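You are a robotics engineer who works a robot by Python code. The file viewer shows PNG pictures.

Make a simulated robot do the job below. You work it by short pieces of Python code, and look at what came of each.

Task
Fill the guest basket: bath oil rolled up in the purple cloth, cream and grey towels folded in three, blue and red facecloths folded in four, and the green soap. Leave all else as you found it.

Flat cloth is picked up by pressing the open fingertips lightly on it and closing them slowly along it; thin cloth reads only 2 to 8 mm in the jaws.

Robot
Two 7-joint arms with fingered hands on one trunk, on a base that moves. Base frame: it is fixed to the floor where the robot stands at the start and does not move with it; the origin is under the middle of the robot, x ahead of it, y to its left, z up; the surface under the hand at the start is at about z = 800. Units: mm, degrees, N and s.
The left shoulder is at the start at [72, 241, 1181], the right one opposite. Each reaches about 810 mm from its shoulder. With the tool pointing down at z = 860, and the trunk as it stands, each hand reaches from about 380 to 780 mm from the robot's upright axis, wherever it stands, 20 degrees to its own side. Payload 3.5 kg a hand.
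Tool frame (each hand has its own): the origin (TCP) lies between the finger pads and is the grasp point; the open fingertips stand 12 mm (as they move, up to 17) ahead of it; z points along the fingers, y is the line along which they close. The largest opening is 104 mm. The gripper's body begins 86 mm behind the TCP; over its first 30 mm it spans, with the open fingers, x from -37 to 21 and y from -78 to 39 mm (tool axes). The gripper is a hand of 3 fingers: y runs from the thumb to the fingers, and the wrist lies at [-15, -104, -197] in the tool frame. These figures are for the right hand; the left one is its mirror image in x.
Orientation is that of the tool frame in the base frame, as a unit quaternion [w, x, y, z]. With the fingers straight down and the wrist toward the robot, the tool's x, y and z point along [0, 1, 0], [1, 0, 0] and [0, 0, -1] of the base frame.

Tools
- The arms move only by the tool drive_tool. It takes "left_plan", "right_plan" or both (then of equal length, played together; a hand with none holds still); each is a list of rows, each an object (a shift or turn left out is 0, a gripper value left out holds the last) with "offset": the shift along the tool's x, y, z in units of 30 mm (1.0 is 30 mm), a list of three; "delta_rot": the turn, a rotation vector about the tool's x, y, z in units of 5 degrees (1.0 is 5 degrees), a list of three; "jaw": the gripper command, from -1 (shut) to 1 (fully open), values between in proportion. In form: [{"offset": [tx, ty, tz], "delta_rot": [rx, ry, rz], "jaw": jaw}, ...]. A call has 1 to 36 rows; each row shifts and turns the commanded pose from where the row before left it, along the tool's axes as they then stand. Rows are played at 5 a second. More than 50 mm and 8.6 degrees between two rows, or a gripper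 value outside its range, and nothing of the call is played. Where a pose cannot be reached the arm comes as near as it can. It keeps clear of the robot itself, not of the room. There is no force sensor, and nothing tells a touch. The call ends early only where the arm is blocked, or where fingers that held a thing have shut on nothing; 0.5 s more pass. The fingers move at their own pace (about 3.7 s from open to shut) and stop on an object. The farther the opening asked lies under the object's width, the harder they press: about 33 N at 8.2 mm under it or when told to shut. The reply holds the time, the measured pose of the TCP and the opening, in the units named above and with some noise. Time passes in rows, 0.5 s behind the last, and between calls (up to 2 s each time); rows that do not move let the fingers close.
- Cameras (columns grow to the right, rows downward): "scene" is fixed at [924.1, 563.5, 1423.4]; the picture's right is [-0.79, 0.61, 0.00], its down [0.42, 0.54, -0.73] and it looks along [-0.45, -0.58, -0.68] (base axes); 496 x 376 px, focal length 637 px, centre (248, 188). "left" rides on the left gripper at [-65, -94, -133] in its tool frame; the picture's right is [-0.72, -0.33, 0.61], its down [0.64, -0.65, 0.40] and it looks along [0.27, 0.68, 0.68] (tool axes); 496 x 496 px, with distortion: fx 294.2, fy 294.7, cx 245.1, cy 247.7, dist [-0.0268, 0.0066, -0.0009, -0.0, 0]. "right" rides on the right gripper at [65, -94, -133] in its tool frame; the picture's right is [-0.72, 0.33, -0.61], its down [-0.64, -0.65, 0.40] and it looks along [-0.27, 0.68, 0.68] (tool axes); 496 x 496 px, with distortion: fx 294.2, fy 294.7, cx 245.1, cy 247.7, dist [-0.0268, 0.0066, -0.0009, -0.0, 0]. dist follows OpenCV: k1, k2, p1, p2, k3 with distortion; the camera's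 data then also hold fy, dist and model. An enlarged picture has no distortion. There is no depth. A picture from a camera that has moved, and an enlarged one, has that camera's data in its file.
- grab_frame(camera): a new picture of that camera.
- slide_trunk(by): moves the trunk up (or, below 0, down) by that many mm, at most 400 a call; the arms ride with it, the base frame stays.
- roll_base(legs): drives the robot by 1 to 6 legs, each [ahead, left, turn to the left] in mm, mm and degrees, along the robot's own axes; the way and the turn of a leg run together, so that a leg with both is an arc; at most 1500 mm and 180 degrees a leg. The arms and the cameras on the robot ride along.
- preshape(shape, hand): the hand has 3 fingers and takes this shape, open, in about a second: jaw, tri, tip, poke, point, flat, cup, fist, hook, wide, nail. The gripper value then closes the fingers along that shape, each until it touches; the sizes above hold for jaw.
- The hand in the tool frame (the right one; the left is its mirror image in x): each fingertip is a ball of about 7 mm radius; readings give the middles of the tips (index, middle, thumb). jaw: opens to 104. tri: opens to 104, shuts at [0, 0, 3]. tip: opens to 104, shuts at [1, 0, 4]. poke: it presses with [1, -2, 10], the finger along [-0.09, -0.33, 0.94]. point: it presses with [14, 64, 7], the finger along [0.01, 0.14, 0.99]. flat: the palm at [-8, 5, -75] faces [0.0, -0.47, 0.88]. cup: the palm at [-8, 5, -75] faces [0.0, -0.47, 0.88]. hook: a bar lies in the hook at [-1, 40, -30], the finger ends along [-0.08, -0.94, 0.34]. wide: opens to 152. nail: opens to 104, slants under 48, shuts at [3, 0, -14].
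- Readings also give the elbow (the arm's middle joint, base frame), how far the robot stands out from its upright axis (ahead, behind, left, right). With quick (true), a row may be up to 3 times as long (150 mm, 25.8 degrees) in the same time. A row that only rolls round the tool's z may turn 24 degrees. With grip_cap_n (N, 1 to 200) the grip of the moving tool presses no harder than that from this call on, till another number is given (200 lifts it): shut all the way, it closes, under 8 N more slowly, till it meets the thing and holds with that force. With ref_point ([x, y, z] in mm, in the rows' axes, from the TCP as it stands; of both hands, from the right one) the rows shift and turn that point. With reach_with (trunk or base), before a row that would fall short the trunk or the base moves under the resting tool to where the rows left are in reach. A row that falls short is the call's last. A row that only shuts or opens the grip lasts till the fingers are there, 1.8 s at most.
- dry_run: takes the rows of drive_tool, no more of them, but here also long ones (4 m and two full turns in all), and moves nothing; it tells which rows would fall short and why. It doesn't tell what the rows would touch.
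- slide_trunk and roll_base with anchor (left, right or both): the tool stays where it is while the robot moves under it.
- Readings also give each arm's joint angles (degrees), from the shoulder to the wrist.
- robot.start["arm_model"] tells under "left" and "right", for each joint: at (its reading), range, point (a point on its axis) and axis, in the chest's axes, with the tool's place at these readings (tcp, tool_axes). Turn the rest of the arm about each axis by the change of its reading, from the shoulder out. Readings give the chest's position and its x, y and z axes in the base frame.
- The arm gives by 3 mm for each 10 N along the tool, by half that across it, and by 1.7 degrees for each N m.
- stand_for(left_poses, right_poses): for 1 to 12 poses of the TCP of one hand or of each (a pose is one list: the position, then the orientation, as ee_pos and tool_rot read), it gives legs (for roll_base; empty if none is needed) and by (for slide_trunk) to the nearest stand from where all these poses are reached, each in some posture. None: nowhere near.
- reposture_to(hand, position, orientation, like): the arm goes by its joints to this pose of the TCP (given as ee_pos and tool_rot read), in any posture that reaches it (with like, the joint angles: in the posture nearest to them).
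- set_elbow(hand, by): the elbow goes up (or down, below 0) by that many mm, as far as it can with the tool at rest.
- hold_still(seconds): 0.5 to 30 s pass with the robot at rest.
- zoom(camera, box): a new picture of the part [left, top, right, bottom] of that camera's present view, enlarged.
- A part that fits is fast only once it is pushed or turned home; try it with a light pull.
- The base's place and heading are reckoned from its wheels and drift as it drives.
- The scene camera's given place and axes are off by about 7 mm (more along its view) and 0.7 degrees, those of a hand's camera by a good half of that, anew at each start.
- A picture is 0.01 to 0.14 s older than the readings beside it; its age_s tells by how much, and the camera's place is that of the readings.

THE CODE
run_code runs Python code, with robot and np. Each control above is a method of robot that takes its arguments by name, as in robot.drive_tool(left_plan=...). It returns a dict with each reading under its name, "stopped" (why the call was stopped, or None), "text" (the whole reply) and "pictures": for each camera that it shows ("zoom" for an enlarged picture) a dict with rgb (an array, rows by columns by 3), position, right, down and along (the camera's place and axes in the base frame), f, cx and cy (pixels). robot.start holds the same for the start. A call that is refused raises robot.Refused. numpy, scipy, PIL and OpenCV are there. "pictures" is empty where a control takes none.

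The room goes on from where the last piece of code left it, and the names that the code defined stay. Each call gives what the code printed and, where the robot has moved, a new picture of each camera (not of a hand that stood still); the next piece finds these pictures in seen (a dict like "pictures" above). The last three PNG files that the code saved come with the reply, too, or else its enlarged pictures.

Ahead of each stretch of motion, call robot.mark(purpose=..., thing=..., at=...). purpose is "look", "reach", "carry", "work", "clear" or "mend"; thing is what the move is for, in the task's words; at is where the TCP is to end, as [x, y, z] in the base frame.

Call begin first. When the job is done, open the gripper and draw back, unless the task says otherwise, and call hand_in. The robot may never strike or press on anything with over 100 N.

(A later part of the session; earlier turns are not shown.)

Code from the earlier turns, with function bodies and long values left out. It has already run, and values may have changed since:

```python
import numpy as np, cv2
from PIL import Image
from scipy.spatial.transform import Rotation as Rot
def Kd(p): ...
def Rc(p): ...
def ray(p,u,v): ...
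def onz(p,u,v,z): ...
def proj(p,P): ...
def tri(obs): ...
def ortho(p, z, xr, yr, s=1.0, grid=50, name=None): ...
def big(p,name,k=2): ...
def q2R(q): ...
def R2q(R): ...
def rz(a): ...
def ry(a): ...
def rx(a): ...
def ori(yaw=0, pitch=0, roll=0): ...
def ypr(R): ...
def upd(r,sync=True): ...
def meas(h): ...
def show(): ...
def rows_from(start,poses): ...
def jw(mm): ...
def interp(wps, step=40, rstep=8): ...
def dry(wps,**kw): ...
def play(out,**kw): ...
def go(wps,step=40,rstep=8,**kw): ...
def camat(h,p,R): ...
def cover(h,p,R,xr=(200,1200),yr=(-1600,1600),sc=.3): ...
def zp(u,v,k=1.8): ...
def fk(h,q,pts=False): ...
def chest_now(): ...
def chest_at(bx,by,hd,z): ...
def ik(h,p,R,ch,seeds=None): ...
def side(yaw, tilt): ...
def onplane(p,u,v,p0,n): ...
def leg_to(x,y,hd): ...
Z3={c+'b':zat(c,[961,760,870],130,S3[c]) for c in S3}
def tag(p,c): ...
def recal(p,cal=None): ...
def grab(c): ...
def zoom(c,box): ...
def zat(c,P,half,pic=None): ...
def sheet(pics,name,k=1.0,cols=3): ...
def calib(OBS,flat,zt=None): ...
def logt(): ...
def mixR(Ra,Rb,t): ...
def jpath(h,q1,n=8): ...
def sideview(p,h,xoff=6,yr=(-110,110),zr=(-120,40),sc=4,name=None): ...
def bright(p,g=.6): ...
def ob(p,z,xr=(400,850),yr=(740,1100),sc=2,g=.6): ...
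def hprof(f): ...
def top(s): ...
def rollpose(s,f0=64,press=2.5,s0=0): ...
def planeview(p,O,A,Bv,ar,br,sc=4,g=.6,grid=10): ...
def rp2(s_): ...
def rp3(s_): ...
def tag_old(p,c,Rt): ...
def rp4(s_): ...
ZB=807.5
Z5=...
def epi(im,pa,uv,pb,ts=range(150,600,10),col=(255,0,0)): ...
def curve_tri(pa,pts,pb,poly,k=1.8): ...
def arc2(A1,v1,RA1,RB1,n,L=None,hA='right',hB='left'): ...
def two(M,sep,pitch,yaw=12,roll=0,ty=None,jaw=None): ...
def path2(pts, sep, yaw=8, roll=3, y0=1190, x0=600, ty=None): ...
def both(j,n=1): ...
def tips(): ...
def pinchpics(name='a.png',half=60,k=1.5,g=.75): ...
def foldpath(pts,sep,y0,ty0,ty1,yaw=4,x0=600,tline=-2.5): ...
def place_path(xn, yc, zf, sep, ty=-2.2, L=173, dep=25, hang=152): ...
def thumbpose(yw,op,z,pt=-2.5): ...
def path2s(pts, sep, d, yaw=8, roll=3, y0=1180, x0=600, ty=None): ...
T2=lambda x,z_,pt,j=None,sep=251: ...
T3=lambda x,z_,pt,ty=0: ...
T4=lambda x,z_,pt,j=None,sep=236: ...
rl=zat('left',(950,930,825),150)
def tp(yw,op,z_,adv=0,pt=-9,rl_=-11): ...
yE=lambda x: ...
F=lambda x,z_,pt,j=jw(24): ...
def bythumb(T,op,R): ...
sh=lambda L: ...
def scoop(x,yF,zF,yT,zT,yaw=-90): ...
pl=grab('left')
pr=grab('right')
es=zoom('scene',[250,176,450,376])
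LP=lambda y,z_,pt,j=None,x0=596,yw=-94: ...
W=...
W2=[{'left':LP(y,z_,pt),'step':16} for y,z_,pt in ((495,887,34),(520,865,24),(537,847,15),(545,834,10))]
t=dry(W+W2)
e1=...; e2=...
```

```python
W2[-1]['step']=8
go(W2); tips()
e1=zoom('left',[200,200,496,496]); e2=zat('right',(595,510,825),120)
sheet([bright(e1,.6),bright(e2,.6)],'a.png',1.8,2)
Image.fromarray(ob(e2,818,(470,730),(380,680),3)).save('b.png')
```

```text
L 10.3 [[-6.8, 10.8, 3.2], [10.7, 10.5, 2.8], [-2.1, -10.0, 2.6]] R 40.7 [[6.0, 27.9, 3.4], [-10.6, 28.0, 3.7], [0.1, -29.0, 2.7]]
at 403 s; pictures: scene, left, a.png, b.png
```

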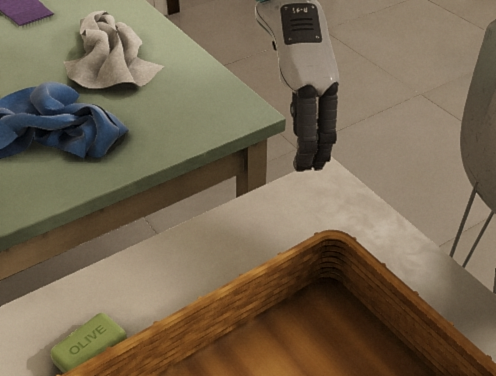

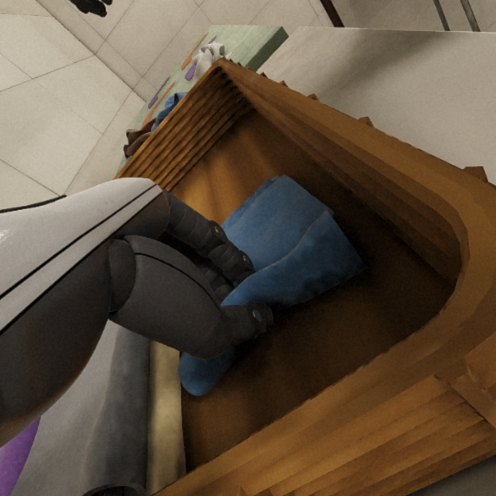

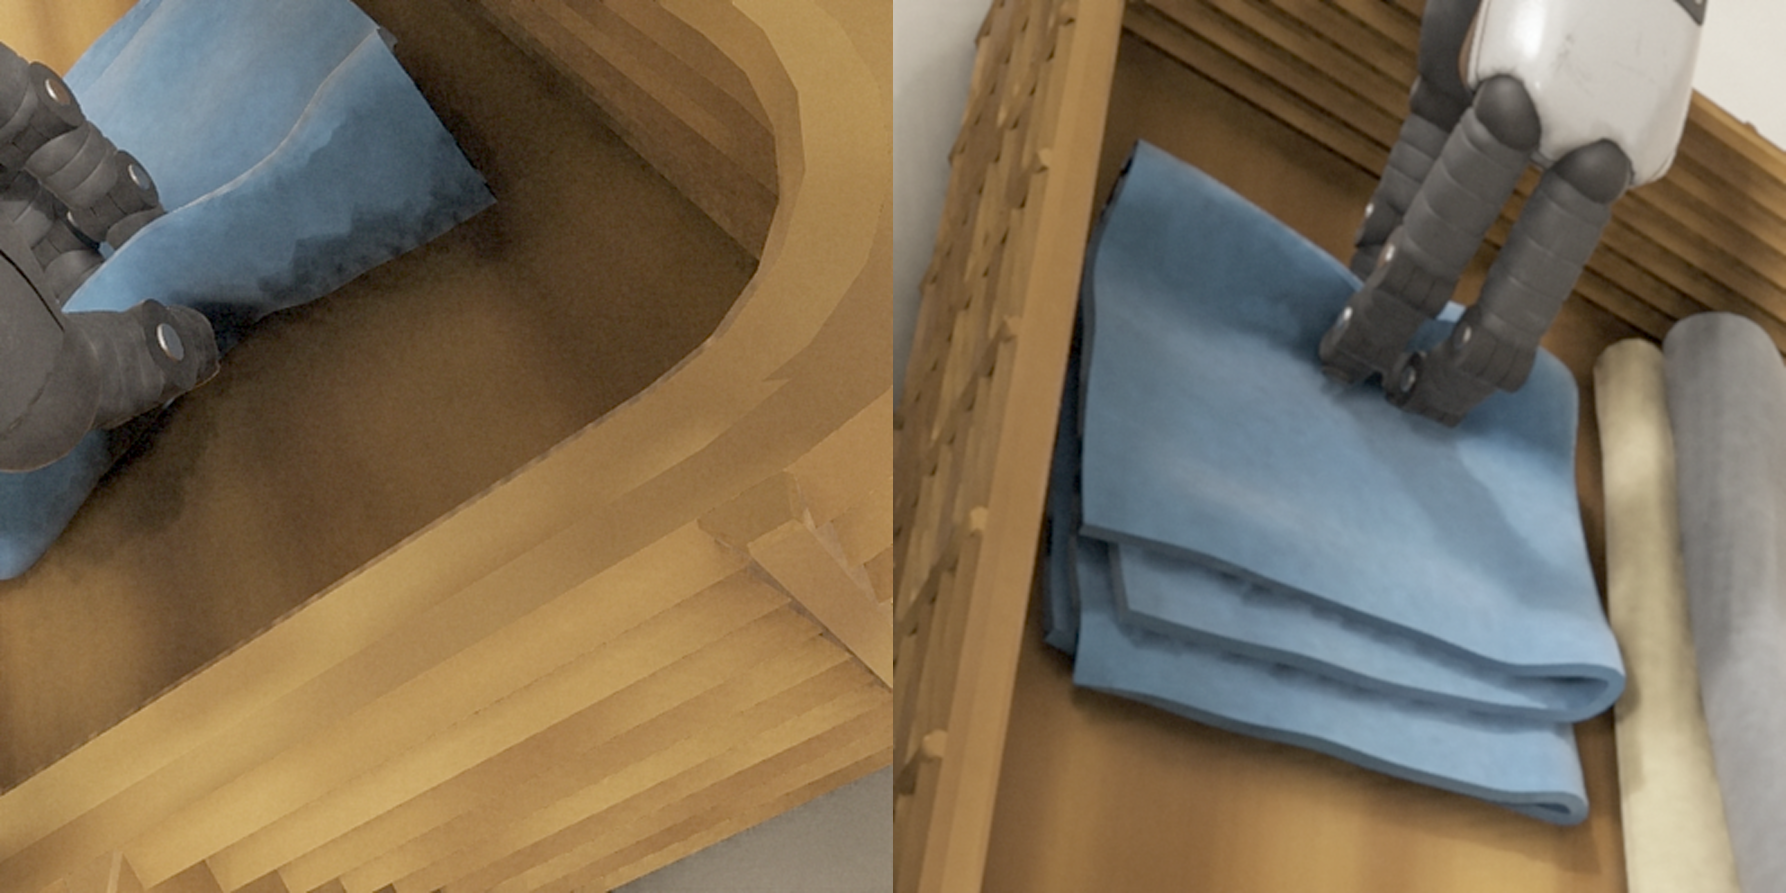

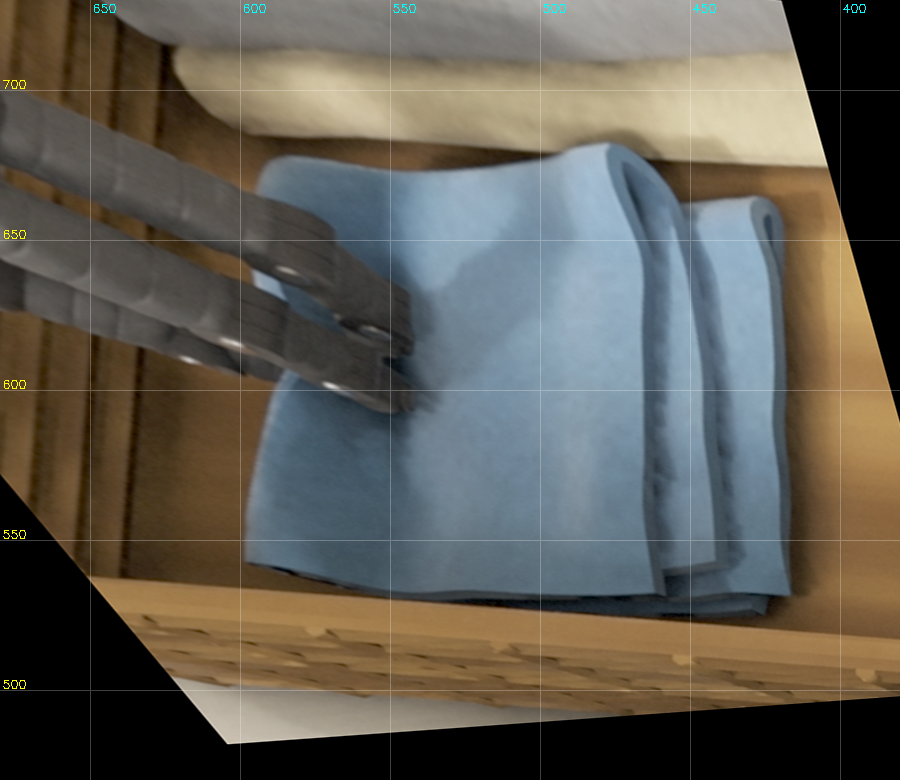

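```python
robot.mark(purpose='clear',thing='blue facecloth',at=[600,535,960])
W=[{'left':LP(540,837,0)},{'left':LP(535,837,-8)},{'left':LP(535,837,-8,jw(30)),'n':4},{'left':LP(541,845,-6),'step':5},{'left':LP(547,865,-3),'step':10},{'left':LP(545,905,0,jw(42)),'step':20},{'left':LP(540,960,3),'step':28}]
t=dry(W); print(t[:150])
if t.startswith('every'):
    go(W); tips()
    e1=zat('left',(595,500,820),110); e2=zat('right',(595,510,825),120)
    sheet([bright(e1,.6),bright(e2,.6)],'a.png',1.8,2)
    Image.fromarray(np.hstack([ob(e1,826,(470,730),(380,680),3),ob(e2,826,(470,730),(380,680),3)])).save('b.png')
```

```text
every row is in reach
left fingertips at the last pose, as now bent (base frame): [[591.0, 529.0, 957.0], [608.0, 529.0, 957.0], [597.0, 550.0, 957.0]
L 40.3 [[-5.2, 28.2, 4.0], [10.4, 28.6, 3.8], [0.6, -28.8, 3.1]] R 40.7 [[6.0, 27.9, 3.4], [-10.6, 28.0, 3.7], [0.1, -29.0, 2.7]]
at 408 s; pictures: scene, left, a.png, b.png
```

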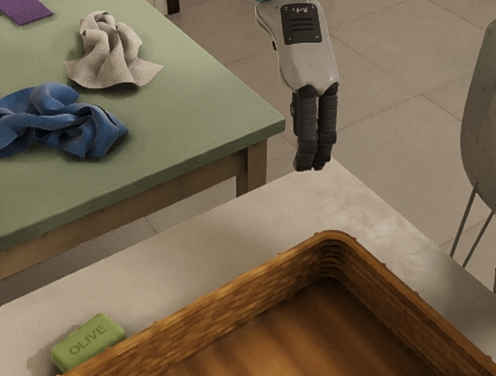

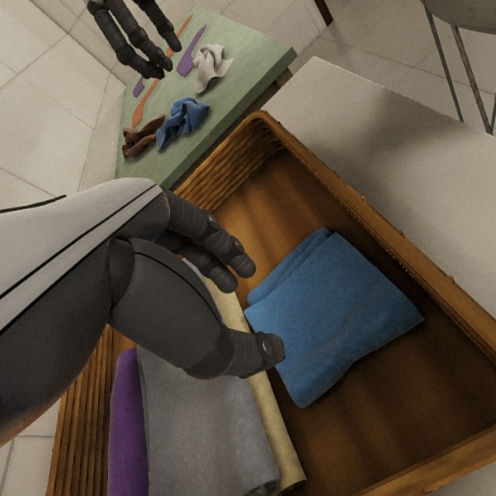

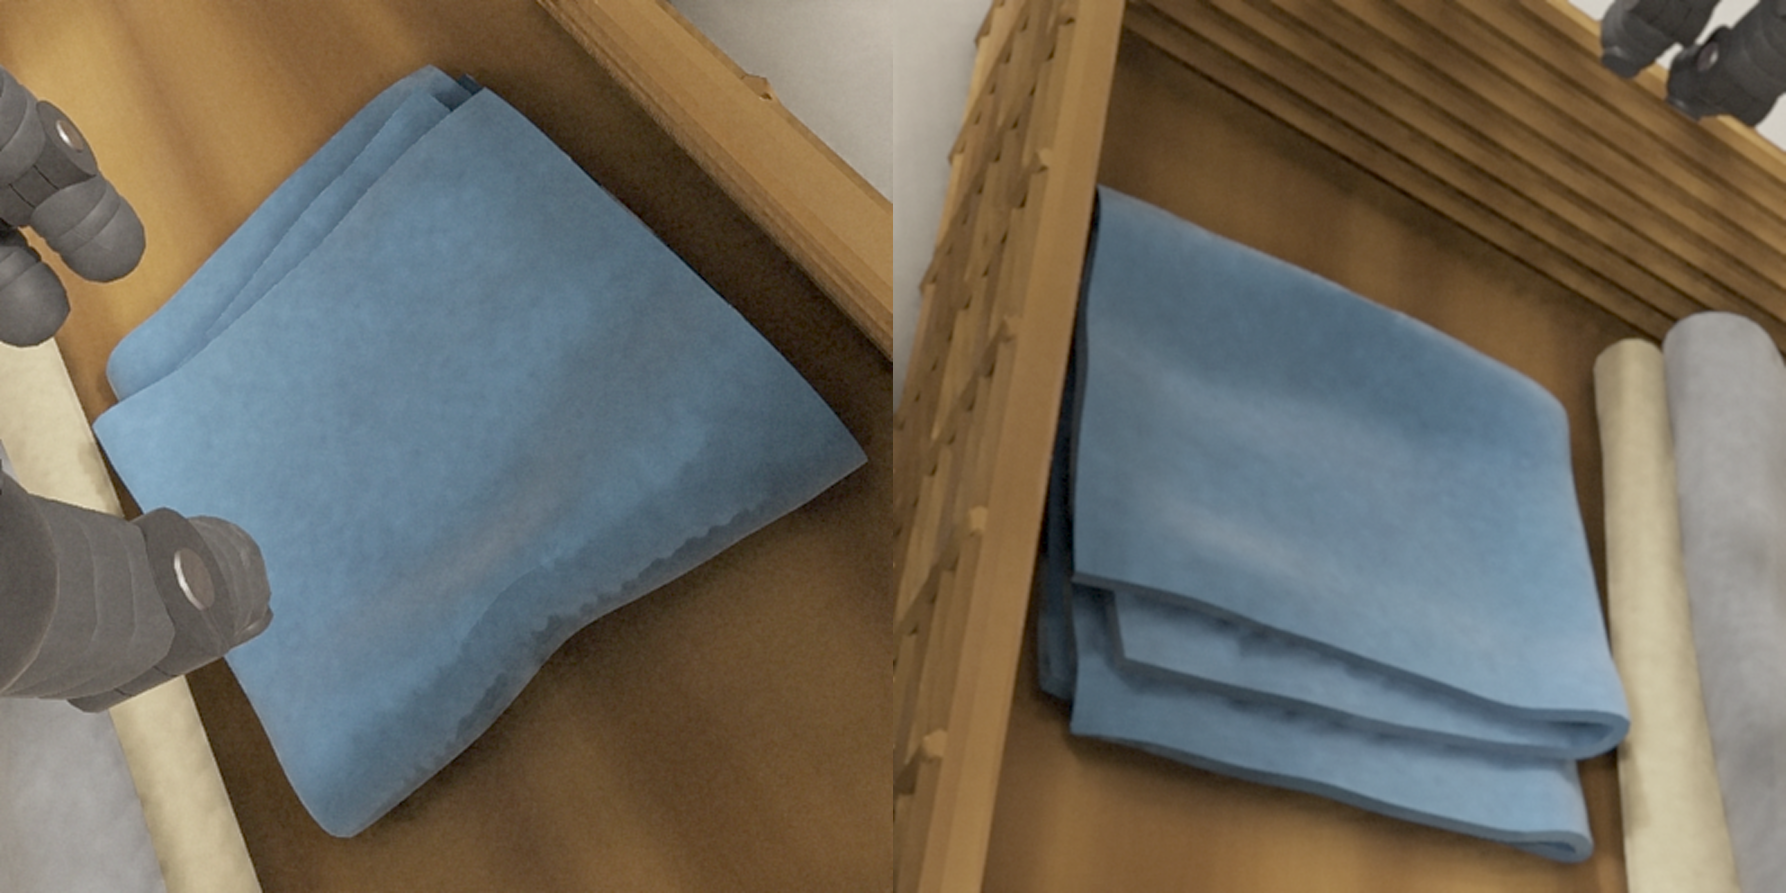

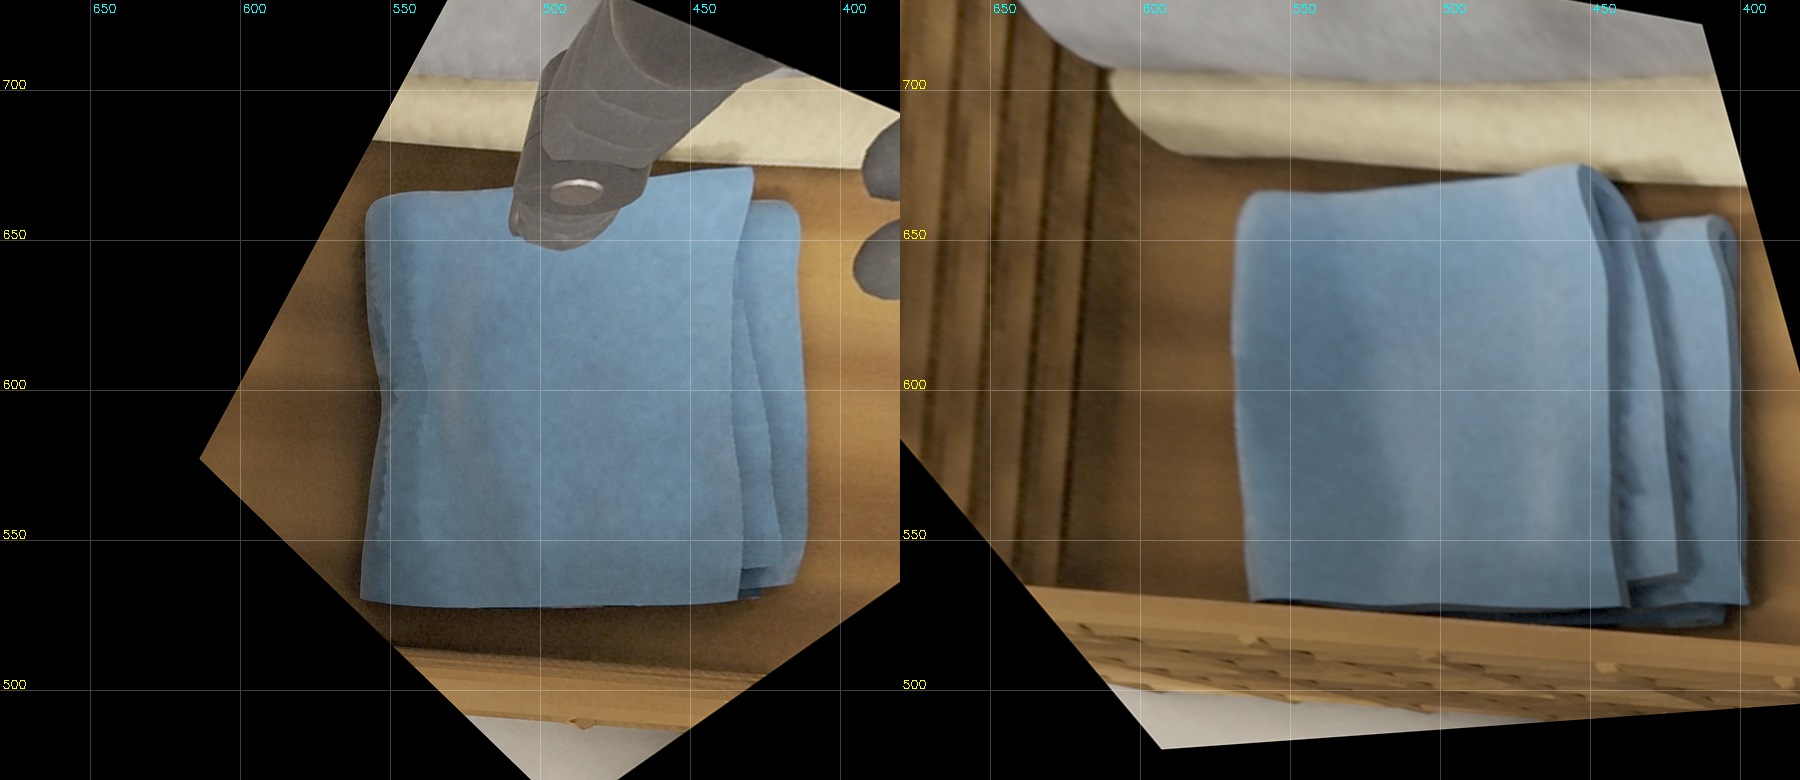

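```python
show()
for nm in ('Z3','Z5','Z6'):
    Z=globals()[nm]; print(nm,type(Z), list(Z.keys()) if isinstance(Z,dict) else len(Z))
rr=zat('right',(950,900,825),170)
sheet([bright(rr,.7)],'b.png',1.6,1)
```

```text
left [598.1 540.3 959.9] ypr [-93.9   2.7   0.1] open 40.3 jaw q [76.1, 56.2, -58.6, 100.3, -71.2, 76.4, 131.0] elb [408.0, 826.0, 1093.0]
right [ 520.   194.4 1020.4] ypr [57.1  4.  -0.1] open 40.7 jaw q [72.5, 52.2, -45.2, 125.5, 86.5, -76.8, 3.3] elb [323.0, -114.0, 1081.0]
base [105.9, 376.4, -6.1] trunk [-252.0, 502.0] chest [163.3, 370.9, 1158.5] t 408.1 stopped None
Z3 <class 'dict'> ['leftb', 'rightb', 'pur', 'cream', 'red', 'blue', 'redL']
Z5 <class 'dict'> ['blueR', 'redR', 'blueL', 'greyL']
Z6 <class 'dict'> ['blueL', 'blueR']
at 408 s; pictures: b.png
```

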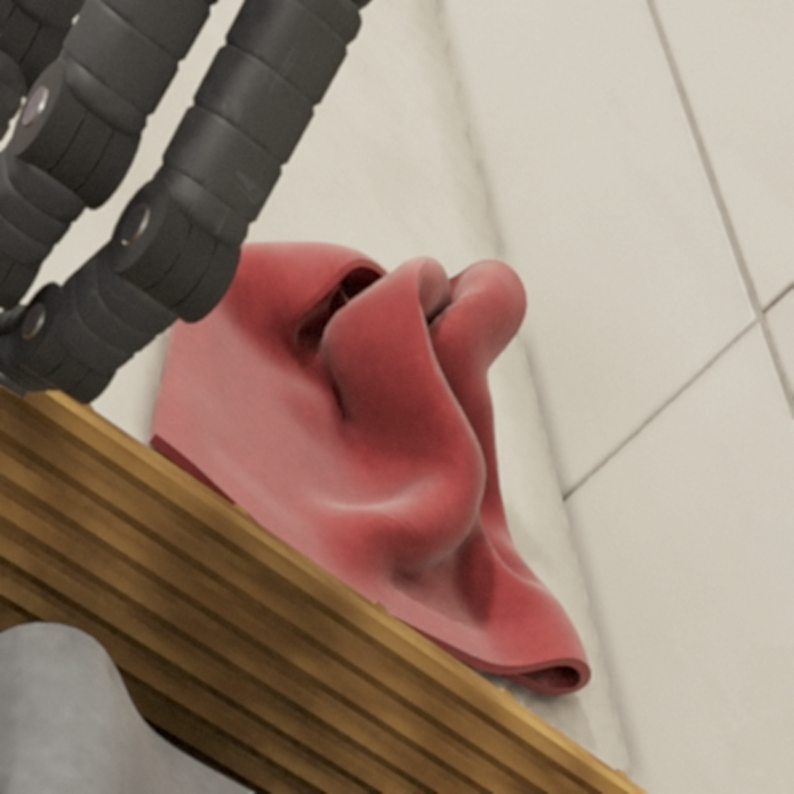

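```python
sheet([bright(Z3['red'],.7),bright(Z3['redL'],.7),bright(Z5['redR'],.7),bright(rl,.7)],'a.png',1.8,2)
for p in (Z3['red'],Z3['redL'],Z5['redR'],rl): print(p['position'])
Image.fromarray(np.hstack([ob(Z3['red'],805,(800,1130),(780,1090),2.6),ob(Z5['redR'],805,(800,1130),(780,1090),2.6)])).save('b.png')
```

```text
[ 472.   766.6 1398.3]
[ 445.5 1156.6 1446.8]
[ 520.90885241 1028.78092121 1261.22334701]
[ 560.10008582  525.94296222 1191.72935727]
at 408 s; pictures: a.png, b.png
```

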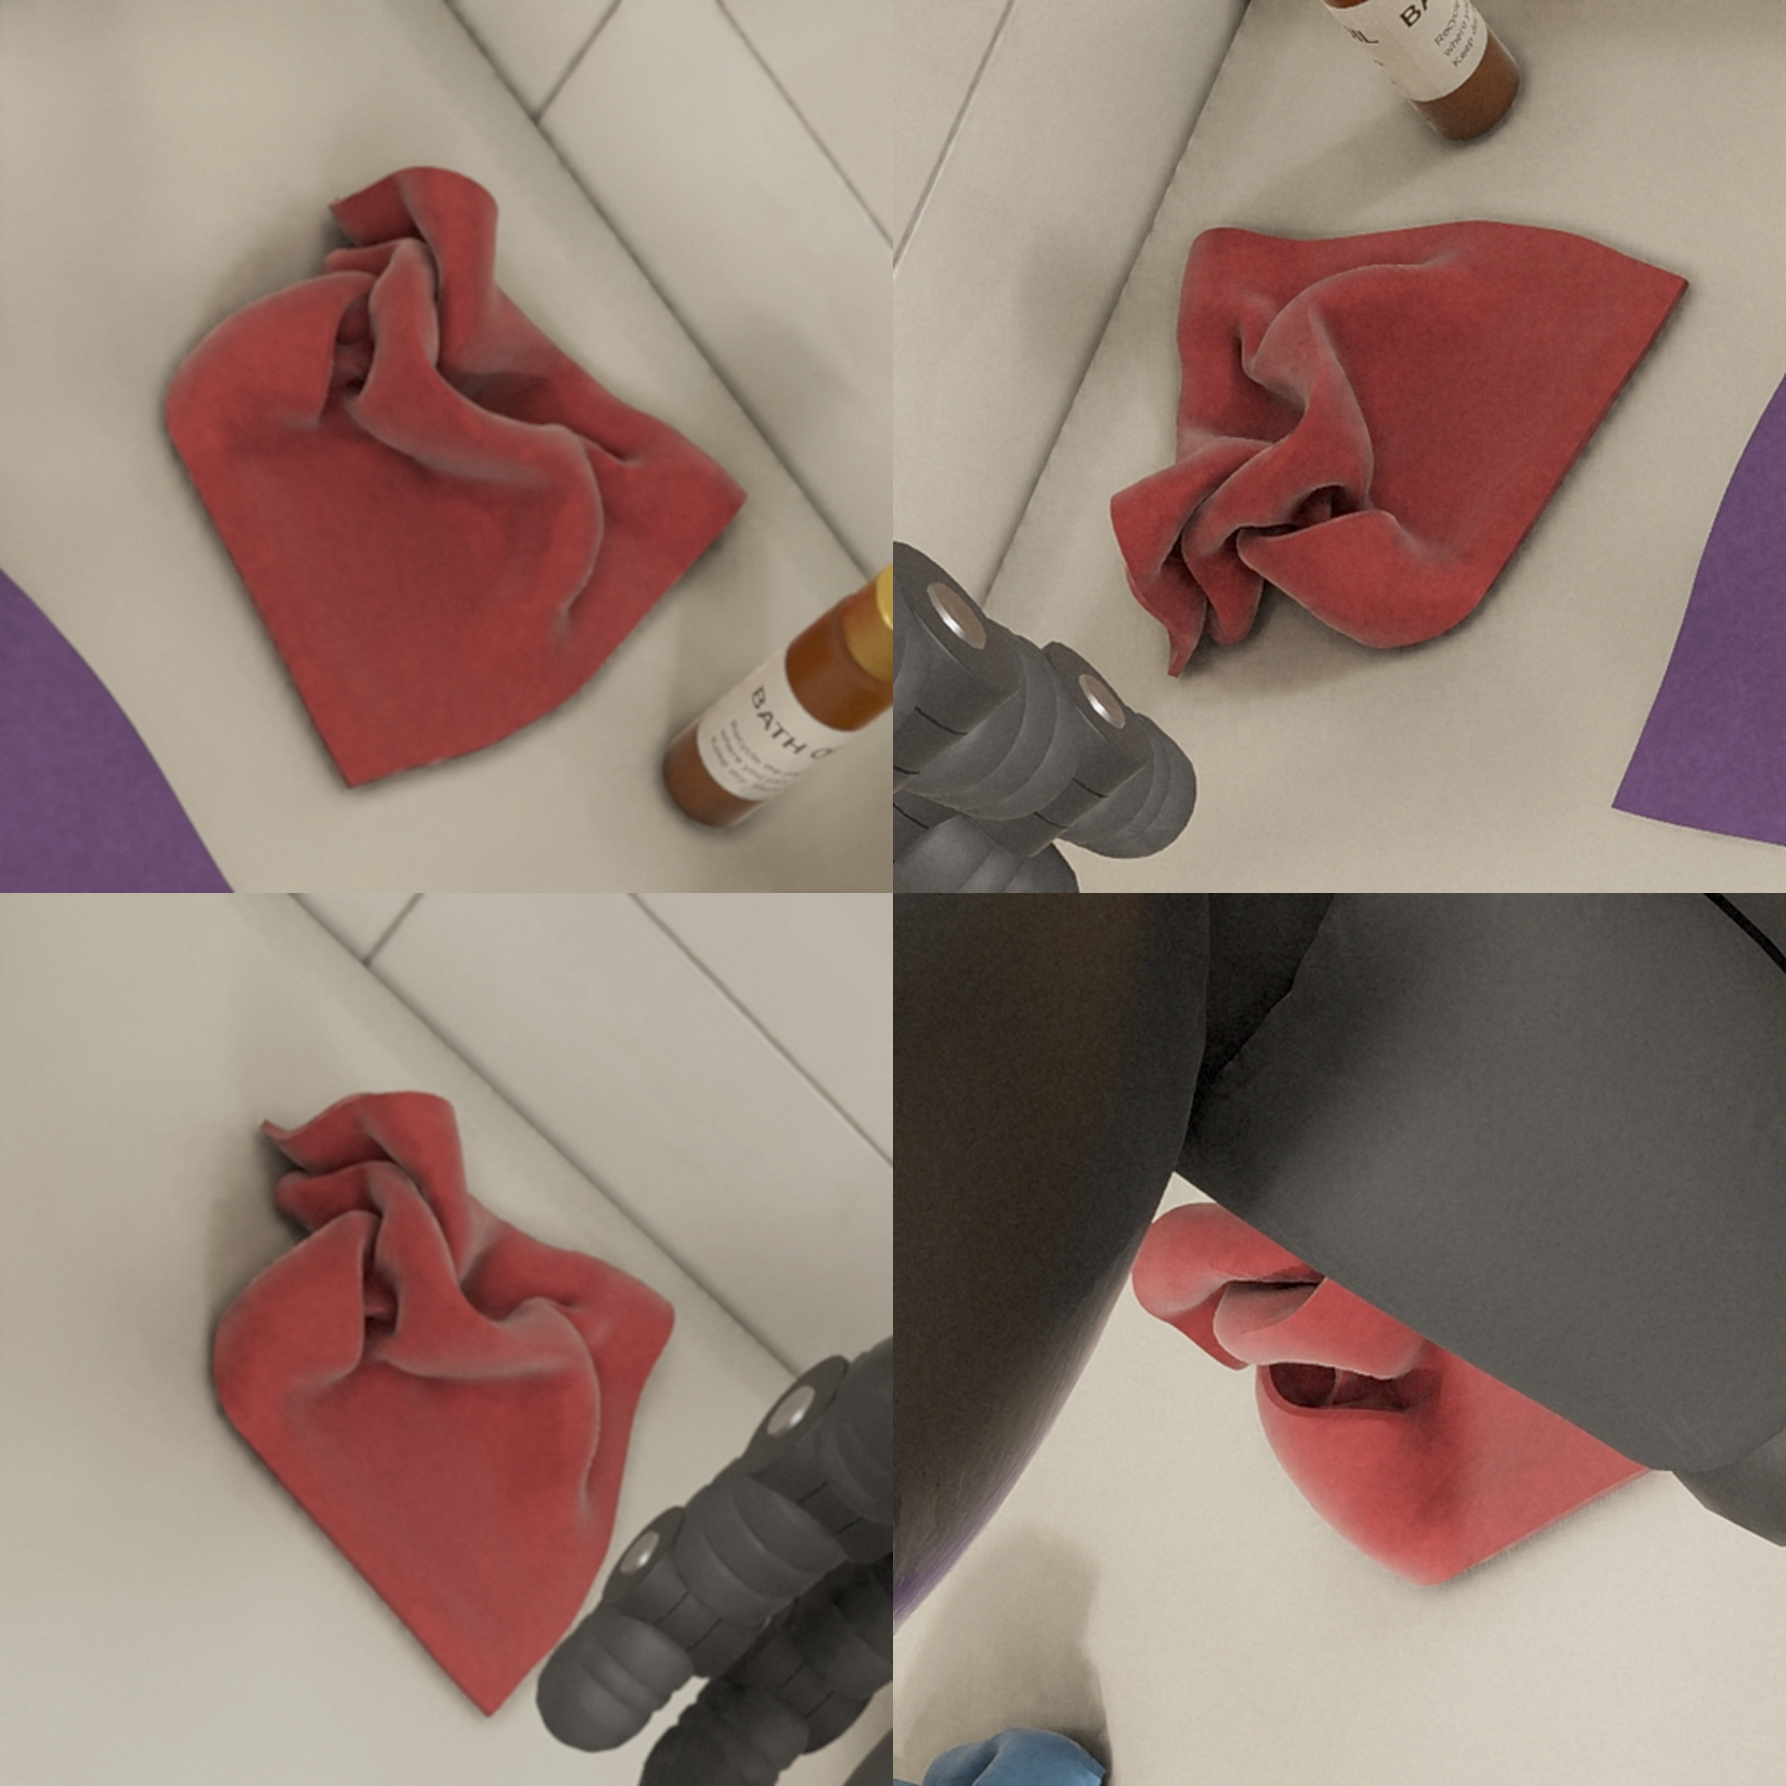

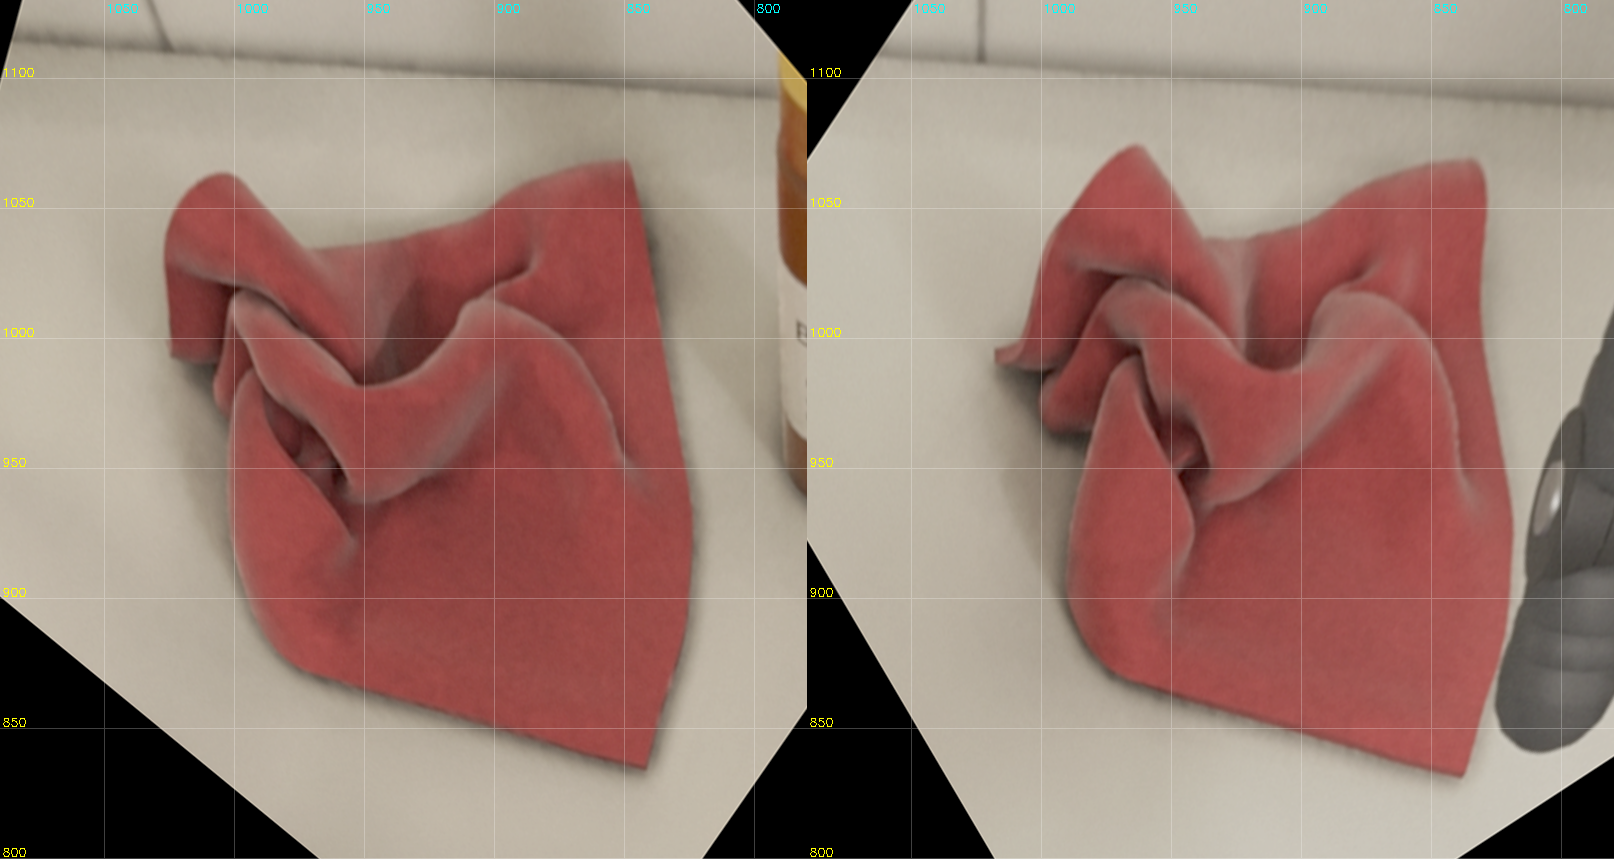

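```python
pT=np.array([630,520,1030.]); RT=ori(-15,0,0)
e,qT,el=ik('left',pT,RT,chest_now(),[[79,35,-55,115,47,-100,55]]); print(e,qT,el)
jpath('left',qT,9)
print(dry([{'left':([610,535,1010],ori(-80,25))},{'left':([620,528,1030],ori(-45,35))},{'left':(pT,RT)}]))
print(dry([{'left':(pT,RT)}]))
```

```text
0.0 [  75.   44.  -44.  121.   56. -100.   48.] [ 444.  781. 1078.]
0.0 [598. 540. 960.] [-93.9   2.9   0.1] elb [ 409.  826. 1094.]
0.12 [ 614.  449. 1041.] [-97.8  29.   12. ] elb [ 414.  821. 1091.]
0.25 [ 637.  404. 1138.] [-98.   51.8  23. ] elb [ 418.  815. 1089.]
0.38 [ 674.  403. 1215.] [-84.8  69.8  22.3] elb [ 423.  810. 1087.]
0.5 [ 718.  427. 1246.] [-30.5  75.1 -18.7] elb [ 428.  804. 1085.]
0.62 [ 751.  456. 1223.] [ -1.4  62.3 -35.2] elb [ 432.  798. 1083.]
0.75 [ 752.  476. 1161.] [ -0.1  44.1 -26.1] elb [ 436.  792. 1081.]
0.88 [ 709.  492. 1087.] [ -6.   23.3 -12.8] elb [ 440.  786. 1079.]
1.0 [ 631.  518. 1031.] [-14.9   0.5  -0.3] elb [ 444.  780. 1077.]
left hand would fall short: row 3 (row 3: joint 6, 7 at its end (1 is at the shoulder); short by 5.0 mm and 21.0 degrees; another posture of the arm reaches the last pose; with reach_with the robot looks for a place from which the rows are in reach)
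left fingertips at the last pose, as now bent (base frame): [[655.0, 507.0, 1026.0], [660.0, 524.0, 1026.0], [602.0, 528.0, 1027.0]]
left hand would fall short: row 1 (row 1: joint 6, 7 at its end (1 is at the shoulder); short by 34.0 mm and 34.0 degrees; another posture of the arm reaches the last pose; with reach_with the robot looks for a place from which the rows are in reach)
left fingertips at the last pose, as now bent (base frame): [[655.0, 507.0, 1026.0], [660.0, 524.0, 1026.0], [602.0, 528.0, 1027.0]]
at 408 s; pictures: scene
```

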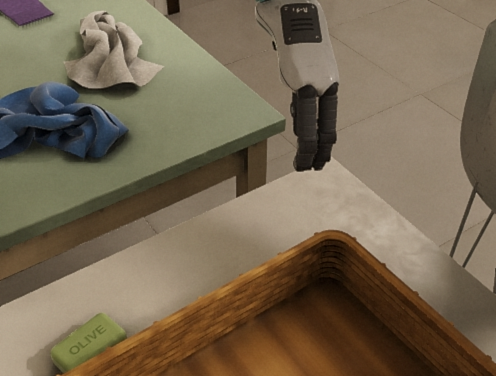

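```python
for p,R in (((640,560,1010),ori(0,10,-65)),((640,560,1010),ori(0,0,-50)),((660,500,1000),ori(5,15,-60)),((640,560,1010),ori(-10,10,-40))):
    for sd in ([60,45,-70,105,-10,-30,90],[50,45,-50,105,60,-30,20]):
        e,q,el=ik('left',p,R,chest_now(),[sd]); print(p,ypr(R),e,q,el)
ch=chest_at(140,930,-5,1158)
for p,R in (((690,1040,900),ori(0,5,-65)),((690,930,880),ori(0,5,-70)),((690,930,880),ori(-10,0,-75)),((690,1000,980),ori(-8,5,-45)),((690,1050,1100),ori(-12,5,-10))):
    e,q,el=ik('left',p,R,ch,[[60,45,-70,105,40,-30,50]]); print('red',p,ypr(R),e,q,el)
```

```text
(640, 560, 1010) [  0.  10. -65.] 0.0 [ 81.  83. -89. 115.  -2.   8. 147.] [ 301.  896. 1134.]
(640, 560, 1010) [  0.  10. -65.] 0.0 [ 21.  71. -18. 115. 109. -20.  27.] [ 283.  885. 1057.]
(640, 560, 1010) [  0.  -0. -50.] 0.0 [ 59.  78. -50. 118.  87. -34.  59.] [ 312.  889. 1113.]
(640, 560, 1010) [  0.  -0. -50.] 0.0 [ 33.  65. -16. 118.  80. -50.  56.] [ 313.  870. 1045.]
(660, 500, 1000) [  5.  15. -60.] 0.0 [ 50.  69. -52. 121.  28. -17. 103.] [ 330.  871. 1068.]
(660, 500, 1000) [  5.  15. -60.] 0.0 [ 33.  61. -30. 121.  47. -25.  78.] [ 318.  855. 1018.]
(640, 560, 1010) [-10.  10. -40.] 0.0 [ 67.  78. -58. 118.  89. -33.  41.] [ 317.  889. 1121.]
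(640, 560, 1010) [-10.  10. -40.] 0.0 [ 38.  68. -22. 118.  83. -47.  40.] [ 317.  874. 1059.]
red (690, 1040, 900) [  0.   5. -65.] 0.0 [ 45.  60. -58. 106.  88.  -7.  43.] [ 372. 1402. 1023.]
red (690, 930, 880) [  0.   5. -70.] 0.0 [ 37.  38. -49. 101.  47. -14.  71.] [ 386. 1320.  940.]
red (690, 930, 880) [-10.  -0. -75.] 0.0 [ 43.  38. -53.  91. 113. -19.  14.] [ 408. 1317.  955.]
red (690, 1000, 980) [ -8.   5. -45.] 0.0 [ 65.  56. -58. 115.  63. -41.  68.] [ 426. 1383. 1060.]
red (690, 1050, 1100) [-12.   5. -10.] 0.0 [ 98.  49. -63. 114.  70. -83.  58.] [ 476. 1353. 1163.]
at 408 s; pictures: none, as the robot has not moved
```

```python
pT=np.array([670,530,1020.]); RT=ori(5,12,-55)
e,qT,el=ik('left',pT,RT,chest_now(),[[60,68,-58,118,30,-25,100]]); print(e,qT,el)
jpath('left',qT,9)
def R2q(R):
    x,y,z,w=Rot.from_matrix(R).as_quat(); return [float(w),float(x),float(y),float(z)]
print(dry([{'right':([630,230,1010],ori(-5,2))}]))
```

```text
0.0 [ 64.  74. -61. 120.  51. -21.  88.] [ 329.  881. 1104.]
0.0 [598. 540. 960.] [-93.9   2.9   0.1] elb [ 409.  826. 1094.]
0.12 [583. 493. 996.] [-93.9  20.5  -0.5] elb [ 399.  834. 1093.]
0.25 [ 580.  462. 1041.] [-88.5  36.6  -3.4] elb [ 390.  842. 1092.]
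0.38 [ 591.  449. 1084.] [-75.   49.4 -12.3] elb [ 380.  849. 1093.]
0.5 [ 614.  452. 1116.] [-51.1  55.6 -30.1] elb [ 370.  856. 1094.]
0.62 [ 644.  466. 1125.] [-25.1  52.4 -49. ] elb [ 360.  863. 1095.]
0.75 [ 670.  487. 1110.] [ -8.1  41.9 -58.2] elb [ 350.  869. 1098.]
0.88 [ 681.  509. 1073.] [  0.7  27.8 -59. ] elb [ 340.  875. 1100.]
1.0 [ 670.  527. 1022.] [  4.8  12.  -55.4] elb [ 330.  880. 1104.]
every row is in reach
right fingertips at the last pose, as now bent (base frame): [[659.0, 233.0, 1007.0], [657.0, 217.0, 1007.0], [602.0, 233.0, 1006.0]]
at 408 s; pictures: scene
```

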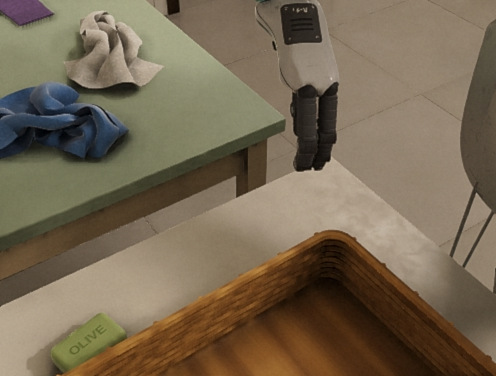

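```python
robot.mark(purpose='reach',thing='red facecloth',at=[845,845,812])
upd(robot.reposture_to(hand='left',position=[float(v) for v in pT],orientation=R2q(RT),like=[float(v) for v in qT])); show()
upd(robot.roll_base(legs=[leg_to(152,925,-5)])); show()
pl=grab('left'); pr=grab('right')
Image.fromarray(np.hstack([ob(pl,805,(650,1130),(680,1100),2),ob(pr,805,(650,1130),(680,1100),2)])).save('b.png')
```

```text
left [ 669.8  529.2 1019.7] ypr [  4.8  12.2 -55. ] open 40.3 jaw q [61.5, 74.0, -58.2, 120.2, 51.5, -21.5, 86.6] elb [329.0, 880.0, 1100.0]
right [ 520.2  194.2 1019.8] ypr [57.1  3.9 -0.2] open 40.7 jaw q [72.5, 52.2, -45.1, 125.5, 86.6, -76.9, 3.4] elb [323.0, -114.0, 1080.0]
base [105.9, 376.4, -6.1] trunk [-252.0, 502.0] chest [163.9, 370.8, 1157.6] t 411.2 stopped None
left [ 712.4 1094.  1020.2] ypr [  5.7  12.2 -55. ] open 40.3 jaw q [61.7, 74.0, -58.4, 120.0, 51.9, -21.4, 86.4] elb [365.0, 1438.0, 1101.0]
right [ 568.3  755.9 1020.1] ypr [58.1  3.8 -0.1] open 40.7 jaw q [72.5, 52.2, -45.1, 125.5, 86.6, -76.8, 3.4] elb [377.0, 444.0, 1080.0]
base [148.9, 932.2, -4.9] trunk [-252.0, 502.0] chest [208.9, 926.0, 1157.8] t 414.7 stopped None
at 415 s; pictures: scene, right, left, b.png
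```

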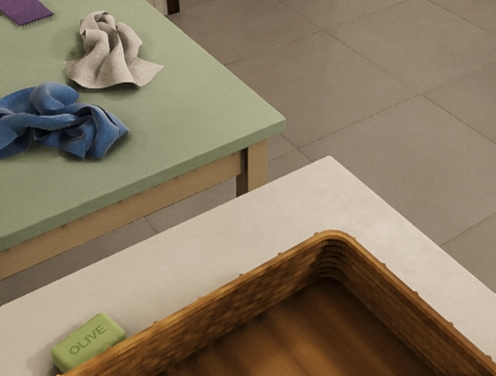

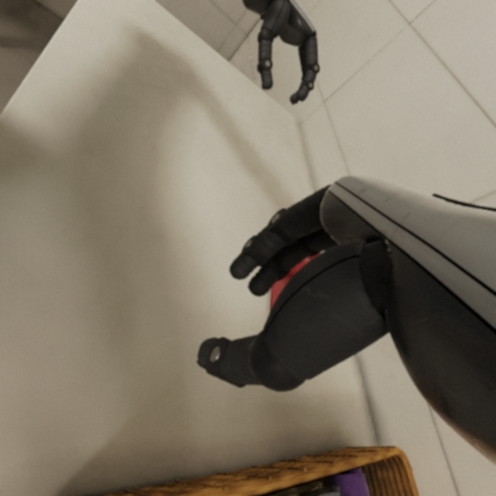

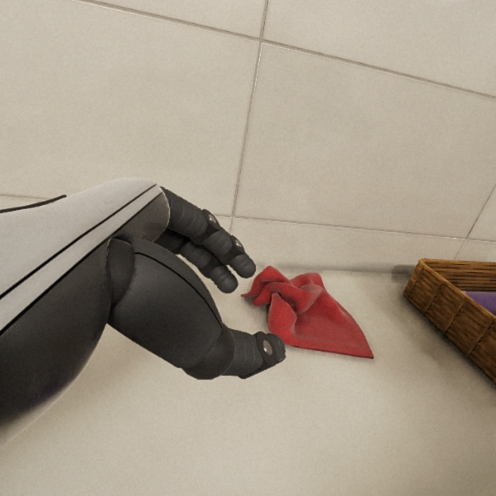

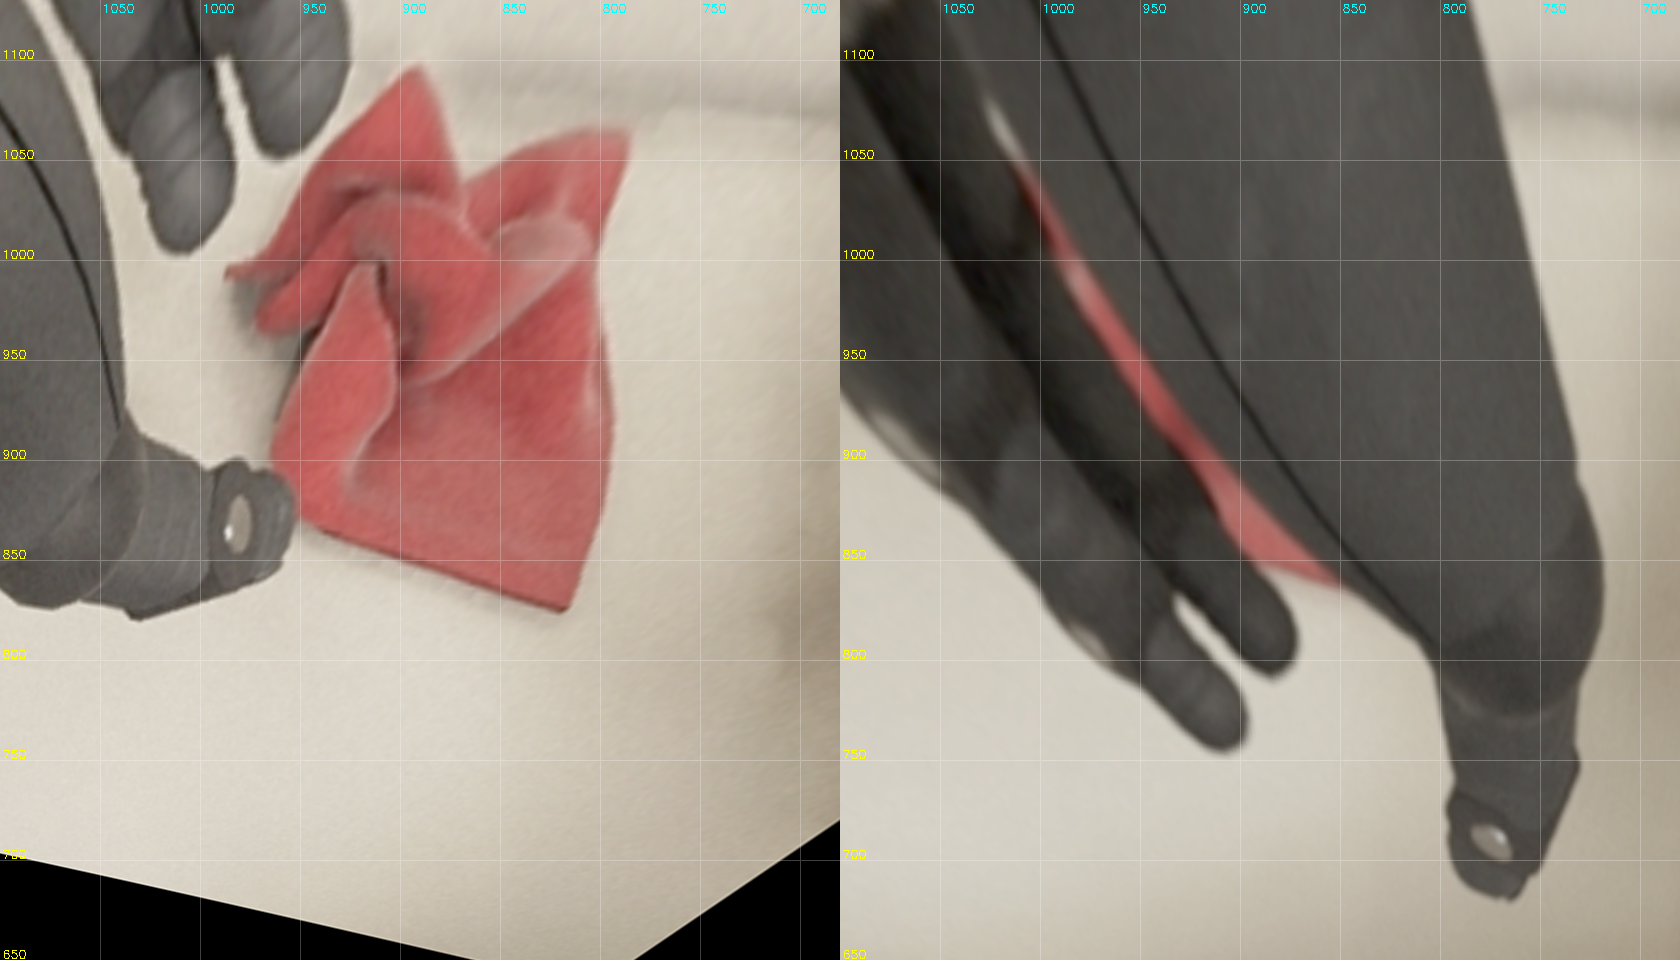

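```python
W=[{'right':([730,810,930],ori(15,4),jw(42))},{'right':([846,835,852],ori(-16,4))}]
t=dry(W+[{'right':([850,834,812],ori(-16,4))}]); print(t)
if t.startswith('every'):
    go(W,step=34); show()
    r1=zat('right',(845,840,805),65); r2=zat('left',(845,850,805),80)
    sheet([bright(r1,.7),bright(r2,.7)],'a.png',1.8,2)
    Image.fromarray(ob(r1,805,(800,910),(790,900),6)).save('b.png')
```

```text
every row is in reach
right fingertips at the last pose, as now bent (base frame): [[879.0, 833.0, 811.0], [874.0, 816.0, 810.0], [823.0, 843.0, 807.0]]
left [ 712.3 1093.8 1020.1] ypr [  5.7  12.2 -55. ] open 40.3 jaw q [61.7, 74.0, -58.4, 120.0, 51.9, -21.4, 86.3] elb [365.0, 1439.0, 1101.0]
right [846.2 835.5 852.3] ypr [-16.    4.2   0.2] open 40.7 jaw q [77.9, -2.6, -66.1, 44.9, 22.4, -67.7, 60.8] elb [494.0, 701.0, 1054.0]
base [148.9, 932.4, -4.9] trunk [-252.0, 502.0] chest [208.8, 926.0, 1157.9] t 417.5 stopped None
at 417 s; pictures: scene, right, a.png, b.png
```

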